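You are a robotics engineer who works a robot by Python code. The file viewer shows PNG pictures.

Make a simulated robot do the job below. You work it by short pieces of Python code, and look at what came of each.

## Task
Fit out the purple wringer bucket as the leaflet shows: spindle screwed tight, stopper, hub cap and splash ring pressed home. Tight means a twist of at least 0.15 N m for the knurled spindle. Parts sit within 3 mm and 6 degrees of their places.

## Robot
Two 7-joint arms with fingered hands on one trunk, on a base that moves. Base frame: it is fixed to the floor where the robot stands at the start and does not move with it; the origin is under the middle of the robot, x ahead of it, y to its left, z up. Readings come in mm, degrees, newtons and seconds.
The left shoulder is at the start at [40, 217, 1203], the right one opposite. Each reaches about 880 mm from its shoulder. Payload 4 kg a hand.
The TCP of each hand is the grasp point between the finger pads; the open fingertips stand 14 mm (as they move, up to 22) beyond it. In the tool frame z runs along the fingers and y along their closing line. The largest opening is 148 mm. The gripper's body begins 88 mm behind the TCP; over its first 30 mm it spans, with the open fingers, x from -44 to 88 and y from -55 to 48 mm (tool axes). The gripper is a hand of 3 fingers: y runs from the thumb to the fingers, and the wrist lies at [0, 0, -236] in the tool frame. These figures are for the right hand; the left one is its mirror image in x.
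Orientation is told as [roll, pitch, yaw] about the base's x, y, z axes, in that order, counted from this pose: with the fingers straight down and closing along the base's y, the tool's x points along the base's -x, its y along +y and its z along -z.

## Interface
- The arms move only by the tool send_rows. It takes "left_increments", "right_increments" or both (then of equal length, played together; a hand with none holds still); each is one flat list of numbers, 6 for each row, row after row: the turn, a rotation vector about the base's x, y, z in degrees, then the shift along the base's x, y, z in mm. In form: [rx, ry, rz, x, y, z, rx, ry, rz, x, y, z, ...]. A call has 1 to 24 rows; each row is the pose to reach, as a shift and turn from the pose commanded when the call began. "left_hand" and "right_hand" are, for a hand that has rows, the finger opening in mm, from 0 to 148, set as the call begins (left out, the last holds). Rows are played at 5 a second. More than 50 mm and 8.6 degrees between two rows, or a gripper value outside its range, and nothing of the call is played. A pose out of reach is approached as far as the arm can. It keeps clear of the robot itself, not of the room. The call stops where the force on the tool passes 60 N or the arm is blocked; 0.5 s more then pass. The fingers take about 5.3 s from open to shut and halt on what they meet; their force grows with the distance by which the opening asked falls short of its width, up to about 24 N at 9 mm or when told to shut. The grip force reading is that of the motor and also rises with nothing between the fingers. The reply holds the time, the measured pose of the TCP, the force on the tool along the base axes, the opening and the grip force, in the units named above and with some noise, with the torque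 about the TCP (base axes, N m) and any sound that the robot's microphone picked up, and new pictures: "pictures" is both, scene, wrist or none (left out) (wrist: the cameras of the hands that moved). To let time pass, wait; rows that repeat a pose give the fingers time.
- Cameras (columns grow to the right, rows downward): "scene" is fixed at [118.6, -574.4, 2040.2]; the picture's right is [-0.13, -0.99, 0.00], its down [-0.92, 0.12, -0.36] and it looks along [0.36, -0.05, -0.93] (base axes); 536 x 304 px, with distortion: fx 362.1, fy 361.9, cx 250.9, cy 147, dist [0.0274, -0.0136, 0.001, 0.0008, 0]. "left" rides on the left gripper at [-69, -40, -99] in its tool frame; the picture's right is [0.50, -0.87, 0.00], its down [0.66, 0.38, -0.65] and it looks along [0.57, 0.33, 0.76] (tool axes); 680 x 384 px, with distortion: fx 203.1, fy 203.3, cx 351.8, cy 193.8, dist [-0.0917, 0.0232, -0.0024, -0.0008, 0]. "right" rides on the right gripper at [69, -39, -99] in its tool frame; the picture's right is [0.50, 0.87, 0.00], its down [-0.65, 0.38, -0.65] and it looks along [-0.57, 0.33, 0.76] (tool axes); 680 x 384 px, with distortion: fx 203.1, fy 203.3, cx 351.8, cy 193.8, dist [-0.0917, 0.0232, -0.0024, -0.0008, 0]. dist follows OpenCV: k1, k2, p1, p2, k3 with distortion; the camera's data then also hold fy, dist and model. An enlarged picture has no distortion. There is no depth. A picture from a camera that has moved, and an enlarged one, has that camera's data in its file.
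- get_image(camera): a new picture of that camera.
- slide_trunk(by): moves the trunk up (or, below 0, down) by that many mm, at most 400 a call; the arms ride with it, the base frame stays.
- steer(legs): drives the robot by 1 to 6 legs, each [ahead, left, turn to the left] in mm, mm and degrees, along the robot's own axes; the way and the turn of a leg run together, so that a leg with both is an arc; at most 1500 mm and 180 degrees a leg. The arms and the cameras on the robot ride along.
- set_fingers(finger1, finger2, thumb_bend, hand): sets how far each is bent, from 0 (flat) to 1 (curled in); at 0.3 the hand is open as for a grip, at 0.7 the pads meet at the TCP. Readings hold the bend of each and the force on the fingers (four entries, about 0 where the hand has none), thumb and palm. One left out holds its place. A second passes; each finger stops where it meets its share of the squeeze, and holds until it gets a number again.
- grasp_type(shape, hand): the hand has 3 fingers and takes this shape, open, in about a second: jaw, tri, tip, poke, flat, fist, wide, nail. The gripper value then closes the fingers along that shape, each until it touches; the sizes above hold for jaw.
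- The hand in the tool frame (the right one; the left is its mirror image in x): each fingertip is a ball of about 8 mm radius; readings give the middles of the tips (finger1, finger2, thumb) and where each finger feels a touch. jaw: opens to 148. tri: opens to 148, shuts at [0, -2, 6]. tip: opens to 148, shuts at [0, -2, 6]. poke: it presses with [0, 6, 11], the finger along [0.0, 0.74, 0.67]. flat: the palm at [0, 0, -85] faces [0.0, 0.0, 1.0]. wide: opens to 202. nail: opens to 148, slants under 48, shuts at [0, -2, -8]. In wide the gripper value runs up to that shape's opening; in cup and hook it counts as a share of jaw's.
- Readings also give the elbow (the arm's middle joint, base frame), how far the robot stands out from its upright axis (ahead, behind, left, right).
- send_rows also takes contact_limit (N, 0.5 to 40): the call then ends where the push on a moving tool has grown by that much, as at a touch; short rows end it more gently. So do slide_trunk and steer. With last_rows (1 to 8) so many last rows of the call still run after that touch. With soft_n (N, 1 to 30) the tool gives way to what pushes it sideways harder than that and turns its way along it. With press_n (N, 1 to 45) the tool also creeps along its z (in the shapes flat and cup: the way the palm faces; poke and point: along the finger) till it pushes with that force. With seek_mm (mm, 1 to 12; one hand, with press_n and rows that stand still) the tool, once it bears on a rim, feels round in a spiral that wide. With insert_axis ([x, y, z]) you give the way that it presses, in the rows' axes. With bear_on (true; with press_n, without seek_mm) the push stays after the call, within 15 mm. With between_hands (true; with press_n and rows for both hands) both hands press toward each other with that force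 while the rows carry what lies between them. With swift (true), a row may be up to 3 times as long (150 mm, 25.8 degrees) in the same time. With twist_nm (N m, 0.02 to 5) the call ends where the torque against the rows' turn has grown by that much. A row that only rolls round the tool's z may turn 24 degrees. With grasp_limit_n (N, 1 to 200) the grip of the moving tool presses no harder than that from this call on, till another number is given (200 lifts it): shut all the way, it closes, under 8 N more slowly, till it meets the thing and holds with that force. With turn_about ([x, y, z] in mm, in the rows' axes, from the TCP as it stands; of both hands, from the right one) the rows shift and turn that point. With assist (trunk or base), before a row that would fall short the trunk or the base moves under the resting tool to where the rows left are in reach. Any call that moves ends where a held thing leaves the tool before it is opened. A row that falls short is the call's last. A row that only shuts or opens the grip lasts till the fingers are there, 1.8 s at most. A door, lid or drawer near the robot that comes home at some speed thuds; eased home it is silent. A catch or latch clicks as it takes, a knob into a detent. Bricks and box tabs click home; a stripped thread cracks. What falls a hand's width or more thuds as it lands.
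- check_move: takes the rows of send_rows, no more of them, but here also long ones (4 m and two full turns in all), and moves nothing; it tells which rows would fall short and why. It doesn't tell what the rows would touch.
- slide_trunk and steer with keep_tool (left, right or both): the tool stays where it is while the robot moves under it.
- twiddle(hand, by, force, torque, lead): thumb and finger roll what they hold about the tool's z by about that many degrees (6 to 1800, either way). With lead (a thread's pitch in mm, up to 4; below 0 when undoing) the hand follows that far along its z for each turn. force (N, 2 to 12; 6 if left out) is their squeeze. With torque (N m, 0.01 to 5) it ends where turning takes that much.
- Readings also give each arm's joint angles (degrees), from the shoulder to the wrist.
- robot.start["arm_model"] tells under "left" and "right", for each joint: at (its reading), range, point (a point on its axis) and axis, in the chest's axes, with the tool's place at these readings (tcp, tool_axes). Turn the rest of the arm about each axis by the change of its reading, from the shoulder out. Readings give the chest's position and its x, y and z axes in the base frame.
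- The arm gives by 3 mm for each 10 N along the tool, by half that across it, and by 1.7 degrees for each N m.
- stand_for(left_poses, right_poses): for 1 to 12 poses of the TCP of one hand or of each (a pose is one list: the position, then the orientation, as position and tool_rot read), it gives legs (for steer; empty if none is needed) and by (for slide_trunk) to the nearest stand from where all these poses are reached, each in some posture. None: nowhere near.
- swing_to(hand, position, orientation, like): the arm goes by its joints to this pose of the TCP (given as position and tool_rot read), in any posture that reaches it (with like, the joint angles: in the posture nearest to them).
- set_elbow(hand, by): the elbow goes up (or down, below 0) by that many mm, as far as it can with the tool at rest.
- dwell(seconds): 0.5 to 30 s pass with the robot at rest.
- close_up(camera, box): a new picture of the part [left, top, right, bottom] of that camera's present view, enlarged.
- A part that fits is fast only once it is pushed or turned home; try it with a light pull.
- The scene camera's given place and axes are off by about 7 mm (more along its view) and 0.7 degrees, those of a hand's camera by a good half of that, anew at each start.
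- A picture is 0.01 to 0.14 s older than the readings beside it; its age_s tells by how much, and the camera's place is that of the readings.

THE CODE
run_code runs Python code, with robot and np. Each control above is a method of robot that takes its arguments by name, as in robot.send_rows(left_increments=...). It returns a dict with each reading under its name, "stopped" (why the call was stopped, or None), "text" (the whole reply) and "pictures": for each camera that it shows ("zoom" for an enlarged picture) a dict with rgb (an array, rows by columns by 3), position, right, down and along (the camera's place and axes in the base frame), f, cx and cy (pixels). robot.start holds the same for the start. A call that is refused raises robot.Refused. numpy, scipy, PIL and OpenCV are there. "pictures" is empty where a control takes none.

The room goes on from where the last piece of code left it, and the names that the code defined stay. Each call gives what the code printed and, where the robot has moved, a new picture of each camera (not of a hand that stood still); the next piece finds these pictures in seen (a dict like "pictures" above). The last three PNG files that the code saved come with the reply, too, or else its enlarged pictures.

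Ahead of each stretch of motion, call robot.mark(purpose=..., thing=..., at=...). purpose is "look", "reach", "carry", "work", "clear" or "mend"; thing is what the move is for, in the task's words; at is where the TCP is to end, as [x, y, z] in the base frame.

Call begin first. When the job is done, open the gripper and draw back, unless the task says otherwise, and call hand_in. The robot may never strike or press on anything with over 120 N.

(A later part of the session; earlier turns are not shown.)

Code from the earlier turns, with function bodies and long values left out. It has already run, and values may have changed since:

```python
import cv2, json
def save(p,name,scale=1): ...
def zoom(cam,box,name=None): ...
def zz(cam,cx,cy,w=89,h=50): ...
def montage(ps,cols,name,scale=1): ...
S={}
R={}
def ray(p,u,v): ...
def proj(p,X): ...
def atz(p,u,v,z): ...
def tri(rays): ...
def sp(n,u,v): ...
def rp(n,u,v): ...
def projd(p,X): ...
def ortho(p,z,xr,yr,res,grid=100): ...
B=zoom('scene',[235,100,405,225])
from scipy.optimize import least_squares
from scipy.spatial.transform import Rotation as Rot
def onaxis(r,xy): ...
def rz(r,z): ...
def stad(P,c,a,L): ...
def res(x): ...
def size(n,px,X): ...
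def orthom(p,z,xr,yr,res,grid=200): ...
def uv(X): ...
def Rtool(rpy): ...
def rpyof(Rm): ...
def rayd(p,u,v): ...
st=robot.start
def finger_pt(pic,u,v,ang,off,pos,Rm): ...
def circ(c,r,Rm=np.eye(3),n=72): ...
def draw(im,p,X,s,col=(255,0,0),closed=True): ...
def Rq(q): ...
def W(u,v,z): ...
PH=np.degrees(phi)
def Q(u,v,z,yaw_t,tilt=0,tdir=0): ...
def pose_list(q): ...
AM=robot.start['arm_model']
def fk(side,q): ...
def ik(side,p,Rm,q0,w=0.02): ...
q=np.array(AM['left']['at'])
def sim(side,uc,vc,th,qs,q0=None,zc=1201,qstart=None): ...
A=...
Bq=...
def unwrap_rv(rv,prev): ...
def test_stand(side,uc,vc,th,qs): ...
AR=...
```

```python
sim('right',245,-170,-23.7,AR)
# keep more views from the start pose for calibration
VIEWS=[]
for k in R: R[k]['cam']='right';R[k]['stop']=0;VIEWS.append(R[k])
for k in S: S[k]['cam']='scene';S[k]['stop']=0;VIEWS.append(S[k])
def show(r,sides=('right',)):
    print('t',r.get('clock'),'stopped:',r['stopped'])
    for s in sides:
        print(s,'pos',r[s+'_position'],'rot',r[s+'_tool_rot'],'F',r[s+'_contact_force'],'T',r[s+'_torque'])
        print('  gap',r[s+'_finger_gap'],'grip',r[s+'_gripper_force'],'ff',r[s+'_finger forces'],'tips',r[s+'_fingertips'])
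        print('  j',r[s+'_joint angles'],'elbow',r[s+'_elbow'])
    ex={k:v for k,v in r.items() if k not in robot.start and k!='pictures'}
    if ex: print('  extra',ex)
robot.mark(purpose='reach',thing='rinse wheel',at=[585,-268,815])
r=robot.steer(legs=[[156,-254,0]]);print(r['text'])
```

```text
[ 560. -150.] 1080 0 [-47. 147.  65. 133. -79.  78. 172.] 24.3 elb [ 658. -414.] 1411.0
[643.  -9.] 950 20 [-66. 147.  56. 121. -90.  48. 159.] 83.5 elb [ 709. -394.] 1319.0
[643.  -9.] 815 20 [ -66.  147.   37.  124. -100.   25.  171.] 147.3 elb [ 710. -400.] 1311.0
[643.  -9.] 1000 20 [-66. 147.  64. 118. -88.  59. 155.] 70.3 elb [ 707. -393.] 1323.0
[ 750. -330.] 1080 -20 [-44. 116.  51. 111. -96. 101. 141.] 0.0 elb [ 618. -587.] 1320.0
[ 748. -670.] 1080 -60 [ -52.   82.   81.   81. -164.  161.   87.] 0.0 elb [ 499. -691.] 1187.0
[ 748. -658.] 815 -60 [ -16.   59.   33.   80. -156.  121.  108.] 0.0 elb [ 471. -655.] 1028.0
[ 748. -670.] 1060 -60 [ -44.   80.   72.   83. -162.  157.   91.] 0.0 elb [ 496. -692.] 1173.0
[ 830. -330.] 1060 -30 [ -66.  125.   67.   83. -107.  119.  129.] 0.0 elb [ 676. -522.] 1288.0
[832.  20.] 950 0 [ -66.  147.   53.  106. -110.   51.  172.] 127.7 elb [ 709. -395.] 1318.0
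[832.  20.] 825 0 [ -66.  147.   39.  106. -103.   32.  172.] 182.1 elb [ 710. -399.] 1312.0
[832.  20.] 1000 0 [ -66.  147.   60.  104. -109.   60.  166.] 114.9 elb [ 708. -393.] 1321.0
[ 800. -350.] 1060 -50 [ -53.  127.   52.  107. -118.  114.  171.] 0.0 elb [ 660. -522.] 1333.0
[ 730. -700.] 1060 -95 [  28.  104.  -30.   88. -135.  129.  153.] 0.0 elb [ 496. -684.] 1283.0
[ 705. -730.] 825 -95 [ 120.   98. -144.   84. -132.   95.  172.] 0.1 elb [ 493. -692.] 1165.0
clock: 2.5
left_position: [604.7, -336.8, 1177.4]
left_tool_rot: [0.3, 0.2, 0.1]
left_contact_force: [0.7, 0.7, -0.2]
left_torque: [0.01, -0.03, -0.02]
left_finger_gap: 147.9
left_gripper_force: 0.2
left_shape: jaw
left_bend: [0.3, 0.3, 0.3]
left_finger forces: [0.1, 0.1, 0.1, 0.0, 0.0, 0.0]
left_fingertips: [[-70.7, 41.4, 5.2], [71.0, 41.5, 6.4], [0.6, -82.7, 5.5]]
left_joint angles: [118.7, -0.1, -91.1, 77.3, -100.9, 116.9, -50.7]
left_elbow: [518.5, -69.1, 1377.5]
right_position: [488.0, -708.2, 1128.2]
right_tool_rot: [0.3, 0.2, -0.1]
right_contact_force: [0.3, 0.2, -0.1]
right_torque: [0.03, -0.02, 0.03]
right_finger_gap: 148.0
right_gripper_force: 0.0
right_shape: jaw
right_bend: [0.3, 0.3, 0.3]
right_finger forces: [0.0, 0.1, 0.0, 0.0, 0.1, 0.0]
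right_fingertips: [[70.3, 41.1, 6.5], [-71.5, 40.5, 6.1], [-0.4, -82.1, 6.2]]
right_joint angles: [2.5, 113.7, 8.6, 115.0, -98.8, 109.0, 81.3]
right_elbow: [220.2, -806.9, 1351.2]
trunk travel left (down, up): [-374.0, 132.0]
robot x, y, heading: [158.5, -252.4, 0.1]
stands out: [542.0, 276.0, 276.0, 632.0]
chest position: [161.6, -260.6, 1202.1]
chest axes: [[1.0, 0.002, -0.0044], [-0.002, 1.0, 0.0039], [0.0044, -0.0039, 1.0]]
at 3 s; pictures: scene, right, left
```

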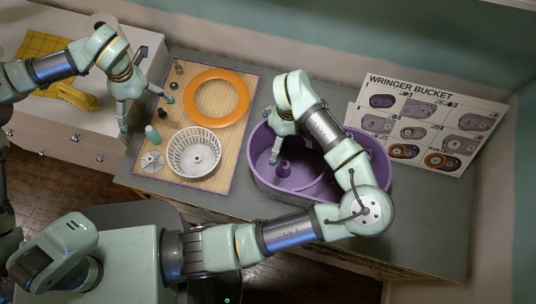

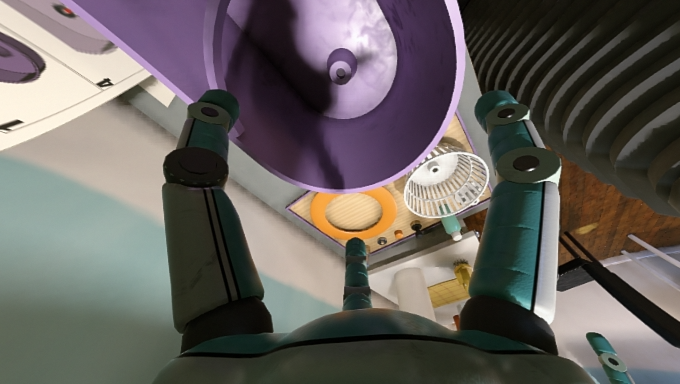

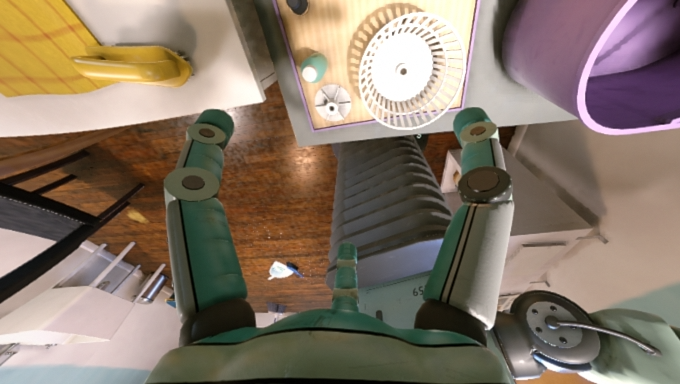

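```python
r1=r
def camR(p): return np.column_stack([p['right'],p['down'],p['along']])
for side in ['right','left']:
    for rd,p in [(st,st['pictures'][side]),(r1,seen[side]),(r1,robot.get_image(camera=side)['pictures'][side]),(r1,robot.get_image(camera=side)['pictures'][side])]:
        Rt=Rtool(rd[side+'_tool_rot']);print(side,p['position'],Rt.T@(p['position']-rd[side+'_position']),Rot.from_matrix(Rt.T@camR(p)).as_euler('ZXZ',degrees=True))
FE=dict( # x,y,z,r
 wheel=[585,-268,818,13],bottle=[668.5,-288.6,897,11.5],stopper=[769.3,-317.4,834.7,9],cap=[833.7,-341.6,794,14],
 bear=[896.3,-365.8,789,17.4],collar=[963.3,-392,813,14.5],spintop=[963.3,-392,870,5],ped=[493.5,-743,852,17.6],pedhole=[493.5,-743,852,7.5],
 pintop=[418.4,-903.7,809,3.7],pinbase=[418.4,-903.7,782,11.5],drain=[350.5,-952.6,788,17.9],drainhole=[350.5,-952.6,788,11.4],hold=[465,-990,930,22],
 hub=[578,-432,800,14])
FE={k:np.array(v,float) for k,v in FE.items()}
CAL=dict(scene=np.zeros(6),left=np.zeros(6),right=np.zeros(6))
def corr(p,cal=None):
    c=CAL[p['cam']] if cal is None else cal
    Rc=Rot.from_matrix(camR(p)).as_matrix();Rn=Rc@Rot.from_rotvec(c[3:6],degrees=True).as_matrix()
    o=dict(p);o.update(position=p['position']+Rc@c[:3],right=Rn[:,0],down=Rn[:,1],along=Rn[:,2]);return o
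STOP=[1]
def look(cam,X,rad=40,full=None,minw=None):
    full=robot.get_image(camera=cam)['pictures'][cam] if full is None else full
    full['cam']=cam;c=corr(full);d=(np.array(X[:3])-c['position']);z=d@c['along']
    if z<0.3*np.linalg.norm(d): return None
    u,v=projd(c,np.array(X[:3],float));H,Wd=full['rgb'].shape[:2]
    if not(0<u<Wd and 0<v<H): return None
    h=max(2*rad*full['f']/z,H/8 if minw is None else minw);w=h
    box=[max(0,u-w/2),max(0,v-h/2),min(Wd,u+w/2),min(H,v+h/2)]
    p=zoom(cam,[float(b) for b in box]);p['cam']=cam;p['stop']=STOP[0];return p
def crop(p,X,half=150,s=1.0,circs=(),pts=None,label=''):
    c=corr(p);u,v=proj(c,np.array(X[:3],float))
    M=np.array([[s,0,half*s-u*s],[0,s,half*s-v*s]])
    im=cv2.warpAffine(p['rgb'],M,(int(2*half*s),int(2*half*s)),flags=cv2.INTER_CUBIC)
    for ci in circs:
        q=proj(c,circ(ci[:3],ci[3],ci[4] if len(ci)>4 else np.eye(3),40))@M[:,:2].T+M[:,2]
        for a in q: cv2.circle(im,tuple((a*16).round().astype(int)),12,(255,0,0),-1,cv2.LINE_AA,4)
    if pts is not None:
        for a in pts@M[:,:2].T+M[:,2]: cv2.circle(im,tuple((a*16).round().astype(int)),12,(0,255,0),-1,cv2.LINE_AA,4)
    cv2.putText(im,label,(3,14),0,.5,(255,255,0),1);return im
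def grad(p):
    if 'g' not in p:
        I=cv2.GaussianBlur(np.sqrt(p['rgb'].astype(np.float32)+4)*16,(0,0),1.0)
        p['g']=(cv2.Sobel(I,cv2.CV_32F,1,0)/8,cv2.Sobel(I,cv2.CV_32F,0,1)/8)
    return p['g']
def samp(p,P,nrm):
    gx,gy=grad(p);sh=P.shape[:-1];P2=P.reshape(-1,sh[-1],2).astype(np.float32)
    a=cv2.remap(gx,P2[...,0],P2[...,1],cv2.INTER_LINEAR).reshape(*sh,3);b=cv2.remap(gy,P2[...,0],P2[...,1],cv2.INTER_LINEAR).reshape(*sh,3)
    return np.linalg.norm(a*nrm[...,0:1]+b*nrm[...,1:2],axis=-1)
def detect(p,fe,search=12,sr=(0.95,1.05),Rm=np.eye(3),band=2.5):
    c=corr(p);q=proj(c,circ(fe[:3],fe[3],Rm,60));m=q.mean(0)
    t=np.roll(q,-1,0)-np.roll(q,1,0);nrm=np.c_[t[:,1],-t[:,0]];nrm/=np.linalg.norm(nrm,axis=1)[:,None]
    ppm=p['f']/((fe[:3]-c['position'])@c['along']);Sx=int(search*ppm)+1;stp=max(1,int(np.ceil(Sx/80)))
    g=np.arange(-Sx,Sx+1,stp);D=np.stack(np.meshgrid(g,g),-1).reshape(-1,1,2);best=(-1,)
    rp_=fe[3]*ppm
    for s in np.linspace(sr[0],sr[1],max(1,int((sr[1]-sr[0])*rp_)+2)):
        P=m+(q-m)*s+D;sc_=np.sqrt(np.minimum(samp(p,P,nrm),12)).mean(1);i=sc_.argmax()
        if sc_[i]>best[0]: best=(sc_[i],P[i])
    q=best[1];ts=np.arange(-band,band+.01,.2)
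    G=samp(p,q[None]+ts[:,None,None]*nrm[None],nrm);i=G.argmax(0);gm=G.max(0)
    ok=(i>0)&(i<len(ts)-1)&(gm>0.3*np.median(gm))
    return (q+ts[i][:,None]*nrm)[ok]
OBS=[]
def measure(cams_names,search=12,name='a.png',cols=5,sr=(0.95,1.05)):
    ims=[];new=[]
    for cam,names in cams_names:
        for n in names:
            if isinstance(cam,dict): p=cam
            else: p=look(cam,FE[n],FE[n][3]+search+8)
            if p is None: print('not seen',cam,n);continue
            pts=detect(p,FE[n],search,sr)
            if len(pts)<10: print('no edge',n);continue
            c=corr(p);o,d=ray(c,*pts.mean(0));X=o+d*np.linalg.norm(FE[n][:3]-o)
            half=max(50,np.ptp(pts,axis=0).max()*0.9)
            OBS.append(dict(p=p,n=n,pts=pts,ok=True));ims.append(cv2.resize(crop(p,X,half,150/half,[FE[n]],pts,f"{len(OBS)-1} {p['cam']} {n}"),(300,300)))
    montage(ims,cols,name)
measure([(R['wheel'],['wheel']),(R['stop'],['bottle','stopper','cap']),(R['spin'],['bear','collar']),(R['bask'],['hub']),
 (S['ped'],['ped','pedhole']),(S['pin'],['pintop','pinbase']),(S['drain'],['drain','drainhole']),(S['hold'],['hold']),
 ('scene',['wheel','bottle','stopper','bear','collar','spintop','hub']),(S['cap'],['cap']),
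 ('right',['ped','pedhole','hub','bottle','stopper','cap','bear']),('left',['wheel','bottle','stopper','hub'])],cols=6,search=13)
```

```text
right [ 258.8 -492.4 1227.2] [ 69.7  -39.68 -97.92] [-119.86   40.79  179.79]
right [ 420.1 -749.4 1226.4] [ 68.17 -40.8  -98.18] [-120.18   40.74 -179.96]
right [ 420.1 -749.4 1226.4] [ 68.17 -40.8  -98.18] [-120.18   40.74 -179.96]
right [ 420.1 -749.4 1226.4] [ 68.17 -40.8  -98.18] [-120.18   40.74 -179.96]
left [ 513.9 -120.3 1278.7] [-68.97 -38.88 -99.1 ] [ 119.8    40.84 -179.93]
left [ 672.7 -377.5 1276.7] [-67.58 -40.3  -99.75] [120.08  40.9  179.95]
left [ 672.7 -377.5 1276.7] [-67.58 -40.3  -99.75] [120.08  40.9  179.95]
left [ 672.7 -377.5 1276.7] [-67.58 -40.3  -99.75] [120.08  40.9  179.95]
not seen left stopper
at 3 s; pictures: a.png
```

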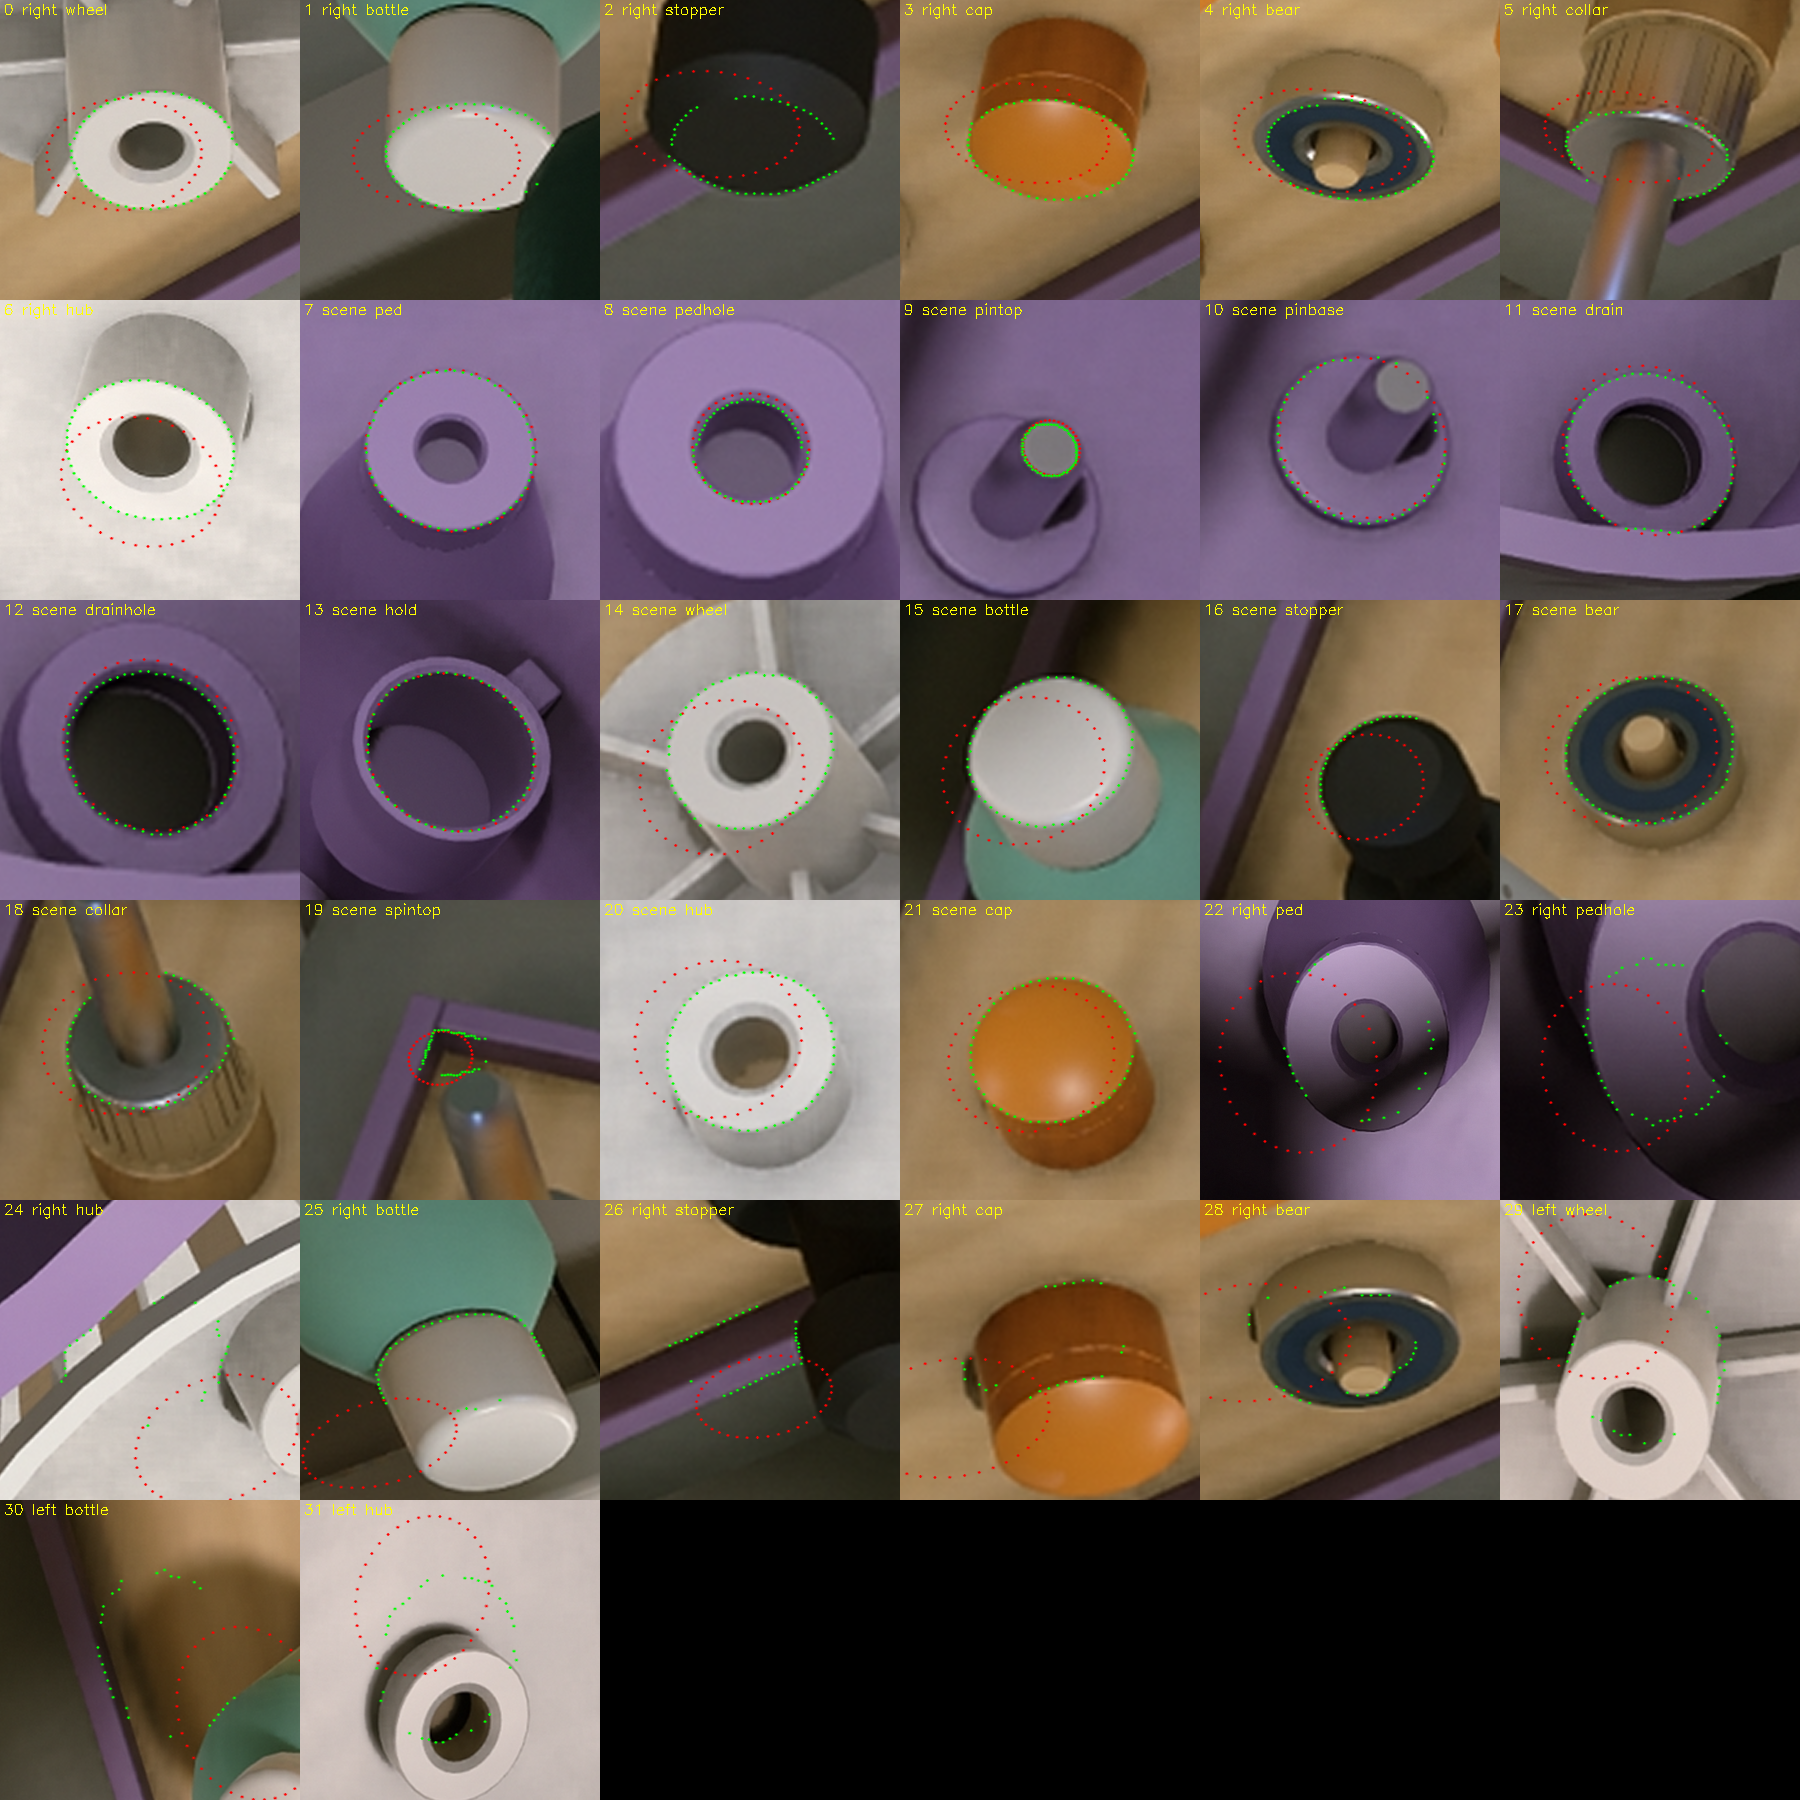

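```python
for i in [2,4,16,19]+list(range(22,32)): OBS[i]['ok']=False
POSE={}
SIGP=np.array([.5,.5,.5,.08,.08,.08])
def full_cal(p,CALx=None,POSEx=None):
    return (CALx or CAL)[p['cam']]+(POSE if POSEx is None else POSEx).get((p['cam'],p.get('stop')),0)
def corr(p,cal=None):
    c=full_cal(p) if cal is None else cal
    if 'Rc' not in p: p['Rc']=Rot.from_matrix(camR(p)).as_matrix()
    Rc=p['Rc'];Rn=Rc@cv2.Rodrigues(np.radians(c[3:6]))[0]
    o=dict(p);o.update(position=p['position']+Rc@c[:3],right=Rn[:,0],down=Rn[:,1],along=Rn[:,2]);return o
def cres(c,pts,fe,nz=np.array([0,0,1.])):
    d=c['along']+np.outer((pts[:,0]-c['cx'])/c['f'],c['right'])+np.outer((pts[:,1]-c['cy'])/c['f'],c['down'])
    t=((fe[:3]-c['position'])@nz)/(d@nz);X=c['position']+d*t[:,None]-fe[:3]
    return np.linalg.norm(X,axis=1)-fe[3]
COAX=[('ped','pedhole',1),('pintop','pinbase',0),('drain','drainhole',1),('collar','spintop',0)]
EXTRA=[]
def BA(verbose=True):
    obs=[o for o in OBS if o['ok']];names=sorted({o['n'] for o in obs});cams=list(CAL)
    keys=sorted({(o['p']['cam'],o['p']['stop']) for o in obs if o['p']['cam']!='scene'})
    x0=np.concatenate([FE[n] for n in names]+[CAL[c] for c in cams]+[POSE.get(k,np.zeros(6)) for k in keys])
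    fi={n:4*i for i,n in enumerate(names)};ci={c:4*len(names)+6*i for i,c in enumerate(cams)};ki={k:4*len(names)+18+6*i for i,k in enumerate(keys)}
    sig=dict(scene=np.array([7,7,12,.6,.6,.6]),left=np.array([3,3,4,.35,.35,.35]),right=np.array([3,3,4,.35,.35,.35]))
    x=x0.copy();n=len(x)
    for it in range(8):
        H=np.zeros((n,n));g=np.zeros(n);rms=[]
        for o in obs:
            p=o['p'];k=(p['cam'],p['stop']);a=fi[o['n']];b=ci[p['cam']]
            y=np.r_[x[a:a+4],x[b:b+6]+(x[ki[k]:ki[k]+6] if k in ki else 0)]
            fun=lambda y:cres(corr(p,y[4:]),o['pts'],y[:4])
            r0=fun(y);J=np.stack([(fun(y+1e-3*e)-r0)/1e-3 for e in np.eye(10)],1)
            dist=np.linalg.norm(y[:3]-p['position']);s=(0.25+dist/1500)*o.get('s',1)
            w=1/s**2/(1+(r0/(0.6*s if it>2 else 50))**2);idx=list(range(a,a+4))+list(range(b,b+6))
            if k in ki: idx+=list(range(ki[k],ki[k]+6));J=np.c_[J,J[:,4:]]
            H[np.ix_(idx,idx)]+=J.T@(J*w[:,None]);g[idx]+=J.T@(w*r0);o['rms']=float(np.median(abs(r0)))
        def lin(idx,co,val,s):
            co=np.array(co,float)/s;rr=co@x[idx]-val/s;H[np.ix_(idx,idx)]+=np.outer(co,co);g[idx]+=co*rr
        for c in cams:
            for j in range(6): lin([ci[c]+j],[1],0,sig[c][j])
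        for k in keys:
            for j in range(6): lin([ki[k]+j],[1],0,SIGP[j])
        for m in names:
            for j in range(4): lin([fi[m]+j],[1],x0[fi[m]+j],[300,300,60,30][j])
        for a,b,zs in COAX:
            if a in fi and b in fi:
                for j in range(2+zs): lin([fi[a]+j,fi[b]+j],[1,-1],0,.15 if j<2 else .6)
        for terms,val,s in EXTRA:
            if all(t[0] in fi for t in terms): lin([fi[t[0]]+t[1] for t in terms],[t[2] for t in terms],val,s)
        x-=np.linalg.solve(H,g)
    sd=np.sqrt(np.diag(np.linalg.inv(H)))
    for m in names:
        FE[m]=x[fi[m]:fi[m]+4].copy()
        if verbose is True or (verbose and m in verbose): print(m,FE[m],'sd',sd[fi[m]:fi[m]+3],'uv',uv(FE[m]))
    for c in cams: CAL[c]=x[ci[c]:ci[c]+6].copy();print(c,CAL[c],sd[ci[c]:ci[c]+6])
    for k in keys: POSE[k]=x[ki[k]:ki[k]+6].copy()
    print('pose rms',np.sqrt(np.mean([POSE[k]**2 for k in keys],0)),'bad',[(i,round(o['rms'],2)) for i,o in enumerate(OBS) if o['ok'] and o['rms']>.3])
measure([('right',['ped','hub','cap']),('left',['wheel','hub'])],search=32,sr=(0.98,1.15))
```

```text
at 3 s; pictures: a.png
```

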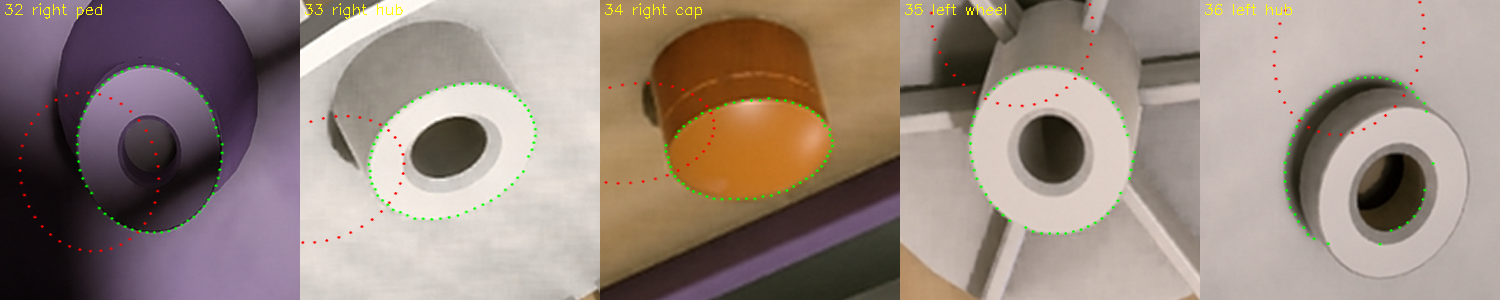

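```python
OBS[36]['ok']=False
BA()
d=FE['cap'][:3]-np.array([833.7,-341.6,794]);FE['stopper'][:3]+=d;FE['bear'][:3]=np.array([896.3,-365.8,789])+d;FE['bear'][3]=17.2
FE['spintop']=np.r_[FE['collar'][:2],FE['collar'][2]+45,4.5]
measure([('right',['pedhole','bottle','bear']),(R['spin'],['bear']),('left',['bottle','hub']),('scene',['spintop'])],search=5,sr=(0.93,1.05))
```

```text
bear [ 878.   -361.49  792.64   16.77] sd [36.7 10.6 59.4] uv [949.25  21.91]
bottle [ 619.39 -329.71  910.65   40.03] sd [19.32 22.91  4.34] uv [699.68 -52.94]
cap [ 805.48 -341.95  818.66   13.32] sd [4.03 3.6  4.99] uv [874.99  10.65]
collar [ 903.45 -437.38  834.67   43.32] sd [16.04 25.44  5.74] uv [1003.06  -37.35]
drain [ 345.54 -943.08  793.67   16.79] sd [ 8.48 13.21 42.21] uv [ 695.46 -724.65]
drainhole [ 345.5  -943.06  793.49   10.67] sd [ 8.48 13.21 42.22] uv [ 695.42 -724.65]
hold [ 459.21 -976.75  938.41   21.45] sd [18.58 22.32 59.45] uv [ 813.08 -709.79]
hub [ 554.17 -434.59  825.74   12.82] sd [3.61 3.19 4.18] uv [ 682.11 -175.19]
ped [ 477.49 -731.09  881.09   16.59] sd [3.47 2.92 6.33] uv [ 731.09 -477.51]
pedhole [ 477.44 -731.11  880.86    6.74] sd [3.47 2.92 6.35] uv [ 731.04 -477.54]
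pinbase [ 413.16 -894.5   784.3    11.47] sd [10.63 11.63 42.75] uv [ 737.86 -652.99]
pintop [ 413.18 -894.48  811.93    3.48] sd [10.63 11.63 41.8 ] uv [ 737.87 -652.96]
wheel [ 568.92 -271.24  836.29   12.51] sd [3.57 3.67 6.41] uv [629.97 -19.69]
scene [-1.32  2.75  8.67 -0.29 -0.24 -0.64] [5.56 5.66 5.99 0.29 0.27 0.24]
left [ 1.61 -0.78 -0.39  0.09  0.16  0.08] [2.74 2.78 3.91 0.32 0.33 0.35]
right [ 1.07  1.22  0.54 -0.07  0.08  0.03] [2.65 2.81 3.55 0.29 0.23 0.2 ]
pose rms [0.04 0.07 0.01 0.02 0.01 0.  ] bad [(0, 8.44), (1, 7.63), (3, 1.17), (5, 11.64), (6, 4.48), (7, 0.59), (8, 0.44), (11, 0.49), (12, 0.54), (13, 0.42), (14, 8.26), (15, 11.13), (17, 0.3), (18, 10.93), (20, 5.19), (21, 0.79), (32, 0.97), (33, 3.75), (34, 1.02), (35, 9.07)]
at 3 s; pictures: a.png
```

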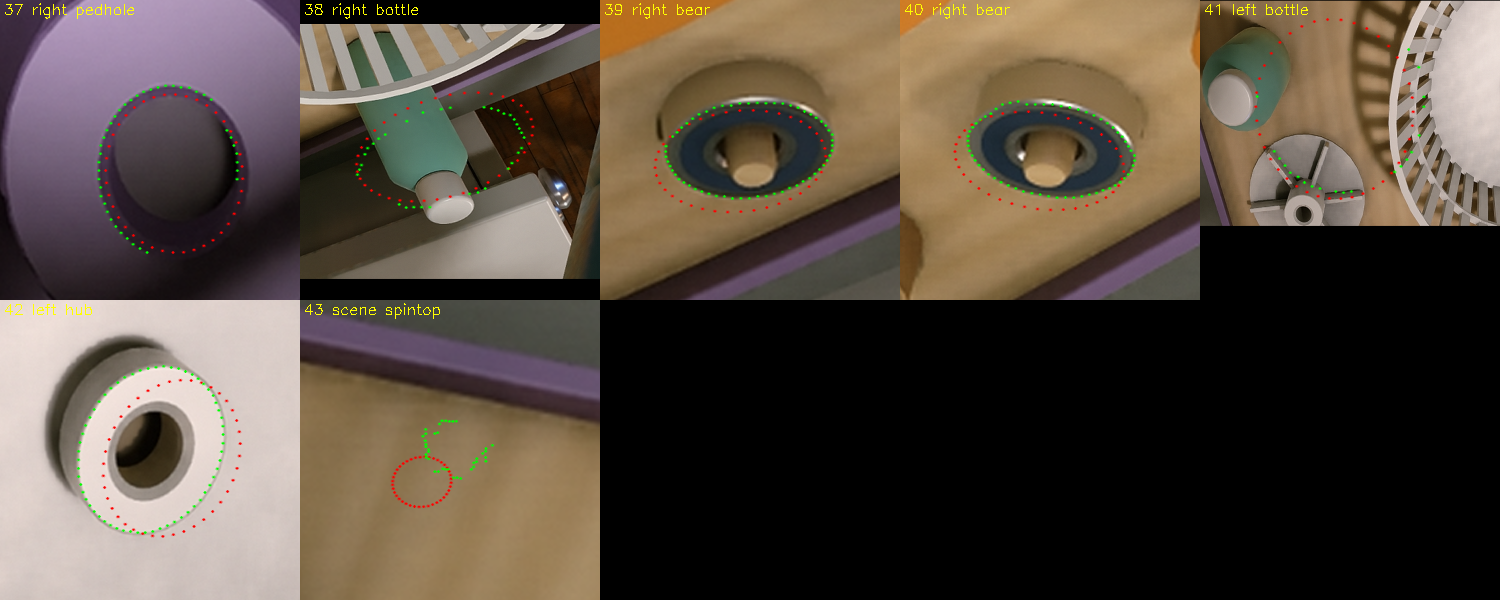

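```python
for i in [37,38,41,43]: OBS[i]['ok']=False
def planepts(c,pts,z):
    d=c['along']+np.outer((pts[:,0]-c['cx'])/c['f'],c['right'])+np.outer((pts[:,1]-c['cy'])/c['f'],c['down'])
    return (c['position']+d*((z-c['position'][2])/d[:,2])[:,None])[:,:2]
def fitc(P,w=None):
    m=P.mean(0);Pm=P-m;A=np.c_[2*Pm,np.ones(len(P))];b=(Pm**2).sum(1)
    if w is not None: A=A*w[:,None];b=b*w
    s=np.linalg.lstsq(A,b,rcond=None)[0];return np.r_[s[:2]+m,np.sqrt(s[2]+s[:2]@s[:2])]
def robw(o):
    P=planepts(corr(o['p']),o['pts'],FE[o['n']][2]);w=np.ones(len(P))
    for i in range(10):
        c=fitc(P,w);e=np.linalg.norm(P-c[:2],axis=1)-c[2];w=1/np.sqrt(1+(e/max(.05,2*np.median(abs(e))))**4)
    o['w']=w
def ores(o,fe,cal=None):
    c=corr(o['p'],cal);k=fitc(planepts(c,o['pts'],fe[2]),o['w']);v=fe[:3]-c['position'];dist=np.linalg.norm(v)
    e=v[:2]/np.linalg.norm(v[:2]);dd=k[:2]-fe[:2]
    return np.array([dd@e*abs(v[2])/dist,dd[0]*e[1]-dd[1]*e[0],k[2]-fe[3]])
def BA(verbose=True):
    obs=[o for o in OBS if o['ok']];names=sorted({o['n'] for o in obs});cams=list(CAL)
    for o in obs:
        if 'w' not in o: robw(o)
    keys=sorted({(o['p']['cam'],o['p']['stop']) for o in obs if o['p']['cam']!='scene'})
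    x0=np.concatenate([FE[n] for n in names]+[CAL[c] for c in cams]+[POSE.get(k,np.zeros(6)) for k in keys])
    fi={n:4*i for i,n in enumerate(names)};ci={c:4*len(names)+6*i for i,c in enumerate(cams)};ki={k:4*len(names)+18+6*i for i,k in enumerate(keys)}
    sig=dict(scene=np.array([7,7,12,.6,.6,.6]),left=np.array([3,3,4,.35,.35,.35]),right=np.array([3,3,4,.35,.35,.35]))
    x=x0.copy();n=len(x)
    for it in range(7):
        H=np.zeros((n,n));g=np.zeros(n)
        for o in obs:
            p=o['p'];k=(p['cam'],p['stop']);a=fi[o['n']];b=ci[p['cam']]
            y=np.r_[x[a:a+4],x[b:b+6]+(x[ki[k]:ki[k]+6] if k in ki else 0)]
            fun=lambda y:ores(o,y[:4],y[4:])
            r0=fun(y);J=np.stack([(fun(y+1e-3*e)-r0)/1e-3 for e in np.eye(10)],1)
            dist=np.linalg.norm(y[:3]-p['position']);s=(0.1+dist/7000)*o.get('s',1)*np.array([1,1,1.5])
            w=1/s**2/(1+(r0/(3*s if it>2 else 500))**2);idx=list(range(a,a+4))+list(range(b,b+6))
            if k in ki: idx+=list(range(ki[k],ki[k]+6));J=np.c_[J,J[:,4:]]
            H[np.ix_(idx,idx)]+=J.T@(J*w[:,None]);g[idx]+=J.T@(w*r0);o['rms']=float(abs(r0/s).max());o['r0']=r0
        def lin(idx,co,val,s):
            co=np.array(co,float)/s;rr=co@x[idx]-val/s;H[np.ix_(idx,idx)]+=np.outer(co,co);g[idx]+=co*rr
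        for c in cams:
            for j in range(6): lin([ci[c]+j],[1],0,sig[c][j])
        for k in keys:
            for j in range(6): lin([ki[k]+j],[1],0,SIGP[j])
        for m in names:
            for j in range(4): lin([fi[m]+j],[1],x0[fi[m]+j],[300,300,60,30][j])
        for a,b,zs in COAX:
            if a in fi and b in fi:
                for j in range(2+zs): lin([fi[a]+j,fi[b]+j],[1,-1],0,.15 if j<2 else .6)
        for terms,val,s in EXTRA:
            if all(t[0] in fi for t in terms): lin([fi[t[0]]+t[1] for t in terms],[t[2] for t in terms],val,s)
        x-=np.linalg.solve(H,g)
    sd=np.sqrt(np.diag(np.linalg.inv(H)))
    for m in names:
        FE[m]=x[fi[m]:fi[m]+4].copy()
        if verbose is True or (verbose and m in verbose): print(m,FE[m],'sd',sd[fi[m]:fi[m]+3],'uv',uv(FE[m]))
    for c in cams: CAL[c]=x[ci[c]:ci[c]+6].copy();print(c,CAL[c],sd[ci[c]:ci[c]+6])
    for k in keys: POSE[k]=x[ki[k]:ki[k]+6].copy()
    print('pose rms',np.sqrt(np.mean([POSE[k]**2 for k in keys],0)),'bad',[(i,o['r0'].round(1)) for i,o in enumerate(OBS) if o['ok'] and o['rms']>2.5])
FE['bottle']=np.array([650,-290,915,11.2]);FE['collar']=np.array([935,-392,838,14.]);FE['bear']=np.array([868,-365,813,16.8])
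BA()
```

```text
bear [ 867.45 -361.25  810.5    16.53] sd [3.55 3.16 4.22] uv [939.49  17.88]
bottle [ 649.99 -287.94  911.24   11.6 ] sd [2.98 2.87 3.36] uv [710.91  -2.4 ]
cap [ 806.29 -338.59  817.65   13.41] sd [3.36 3.09 4.  ] uv [874.38  14.05]
collar [ 932.86 -385.69  834.2    13.53] sd [3.8  3.19 4.35] uv [1009.21   21.8 ]
drain [ 346.21 -941.93  793.95   17.02] sd [ 8.44 13.14 42.31] uv [ 695.62 -723.33]
drainhole [ 346.21 -941.9   793.84   10.73] sd [ 8.44 13.14 42.31] uv [ 695.61 -723.31]
hold [ 460.14 -975.61  938.42   21.62] sd [18.95 22.27 59.68] uv [ 813.48 -708.38]
hub [ 554.74 -431.77  824.54   13.81] sd [2.94 2.76 3.17] uv [ 681.5  -172.38]
ped [ 479.91 -730.26  874.95   16.92] sd [2.91 2.72 5.22] uv [ 732.96 -475.78]
pedhole [ 479.86 -730.27  874.73    6.78] sd [2.92 2.73 5.22] uv [ 732.92 -475.8 ]
pinbase [ 413.97 -893.15  784.72   11.54] sd [10.65 11.52 42.78] uv [ 738.06 -651.43]
pintop [ 413.98 -893.14  811.99    3.49] sd [10.65 11.52 41.85] uv [ 738.07 -651.42]
wheel [ 567.57 -270.38  837.93   12.91] sd [2.97 2.91 3.49] uv [628.38 -19.44]
scene [-1.63  3.93  6.76 -0.23 -0.31 -0.77] [4.77 4.91 4.63 0.24 0.24 0.18]
left [ 1.91  0.46 -0.8  -0.02  0.14  0.25] [2.59 2.51 2.89 0.3  0.3  0.28]
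right [ 0.37  1.49  2.09 -0.13  0.3  -0.12] [2.4  2.48 2.76 0.26 0.17 0.18]
pose rms [0.09 0.1  0.07 0.   0.02 0.01] bad []
at 3 s; pictures: none, as the robot has not moved
```

```python
B['cam']='scene';B['stop']=0
def tag(p,cam): p['cam']=cam;p['stop']=STOP[0];return p
RB1=tag(zoom('right',[190,0,480,200]),'right');LB1=tag(zoom('left',[490,0,680,145]),'left');RB2=tag(zoom('right',[150,0,270,150]),'right')
def spc(n,u,v): return ray(corr(S[n]),((u%804)+.5)/1.5-.5,((v%459)+.5)/1.5-.5)
print('floor from ped base',onaxis(spc('ped',391.5,240),FE['ped']))
BK=dict(c=FE['ped'][:2].copy(),a=np.radians(-113.7),L=180.,zr=1011.,Ro=128.5,Ri=120.5,zf=802.,Rf=102.)
def stadium(c,a,L,Rr,z,n=60):
    e=np.array([np.cos(a),np.sin(a)]);t=np.linspace(np.pi/2,3*np.pi/2,n)+a
    A1=c+Rr*np.c_[np.cos(t),np.sin(t)];A2=c+L*e-Rr*np.c_[np.cos(t),np.sin(t)]
    s=np.linspace(0,1,n//2)[1:-1,None]
    P=np.vstack([A1,A1[-1]+(A2[0]-A1[-1])*s,A2,A2[-1]+(A1[0]-A2[-1])*s]);return np.c_[P,np.full(len(P),z)]
def over(p,curves,s=2):
    im=cv2.resize(p['rgb'],None,fx=s,fy=s,interpolation=cv2.INTER_CUBIC);c=corr(p)
    for X,col in curves:
        X=np.atleast_2d(X);d=X-c['position'];X=X[d@c['along']>0.3*np.linalg.norm(d,axis=1)]
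        if len(X)==0: continue
        for a in (projd(c,X)+.5)*s-.5:
            if abs(a).max()<5000: cv2.circle(im,tuple((a*16).round().astype(int)),16,col,-1,cv2.LINE_AA,4)
    return im
RED,GRN,YEL,CYN=(255,0,0),(0,255,0),(255,255,0),(0,255,255)
def bcurves():
    b=BK;return [(stadium(b['c'],b['a'],b['L'],b['Ro'],b['zr']),RED),(stadium(b['c'],b['a'],b['L'],b['Ri'],b['zr']),GRN),(stadium(b['c'],b['a'],b['L'],b['Rf'],b['zf']),YEL),(circ([*b['c'],b['zr']],126),CYN),(circ([*b['c'],b['zr']],118),CYN),(circ([*b['c'],b['zr']-15],118),(255,255,255))]
save(over(B,bcurves(),3),'a.png');montage([over(RB1,bcurves()),over(LB1,bcurves())],1,'b.png');save(over(RB2,bcurves()),'c.png')
```

```text
floor from ped base (array([ 479.75, -730.63,  802.69]), np.float64(0.40025208340873125))
at 3 s; pictures: a.png, b.png, c.png
```

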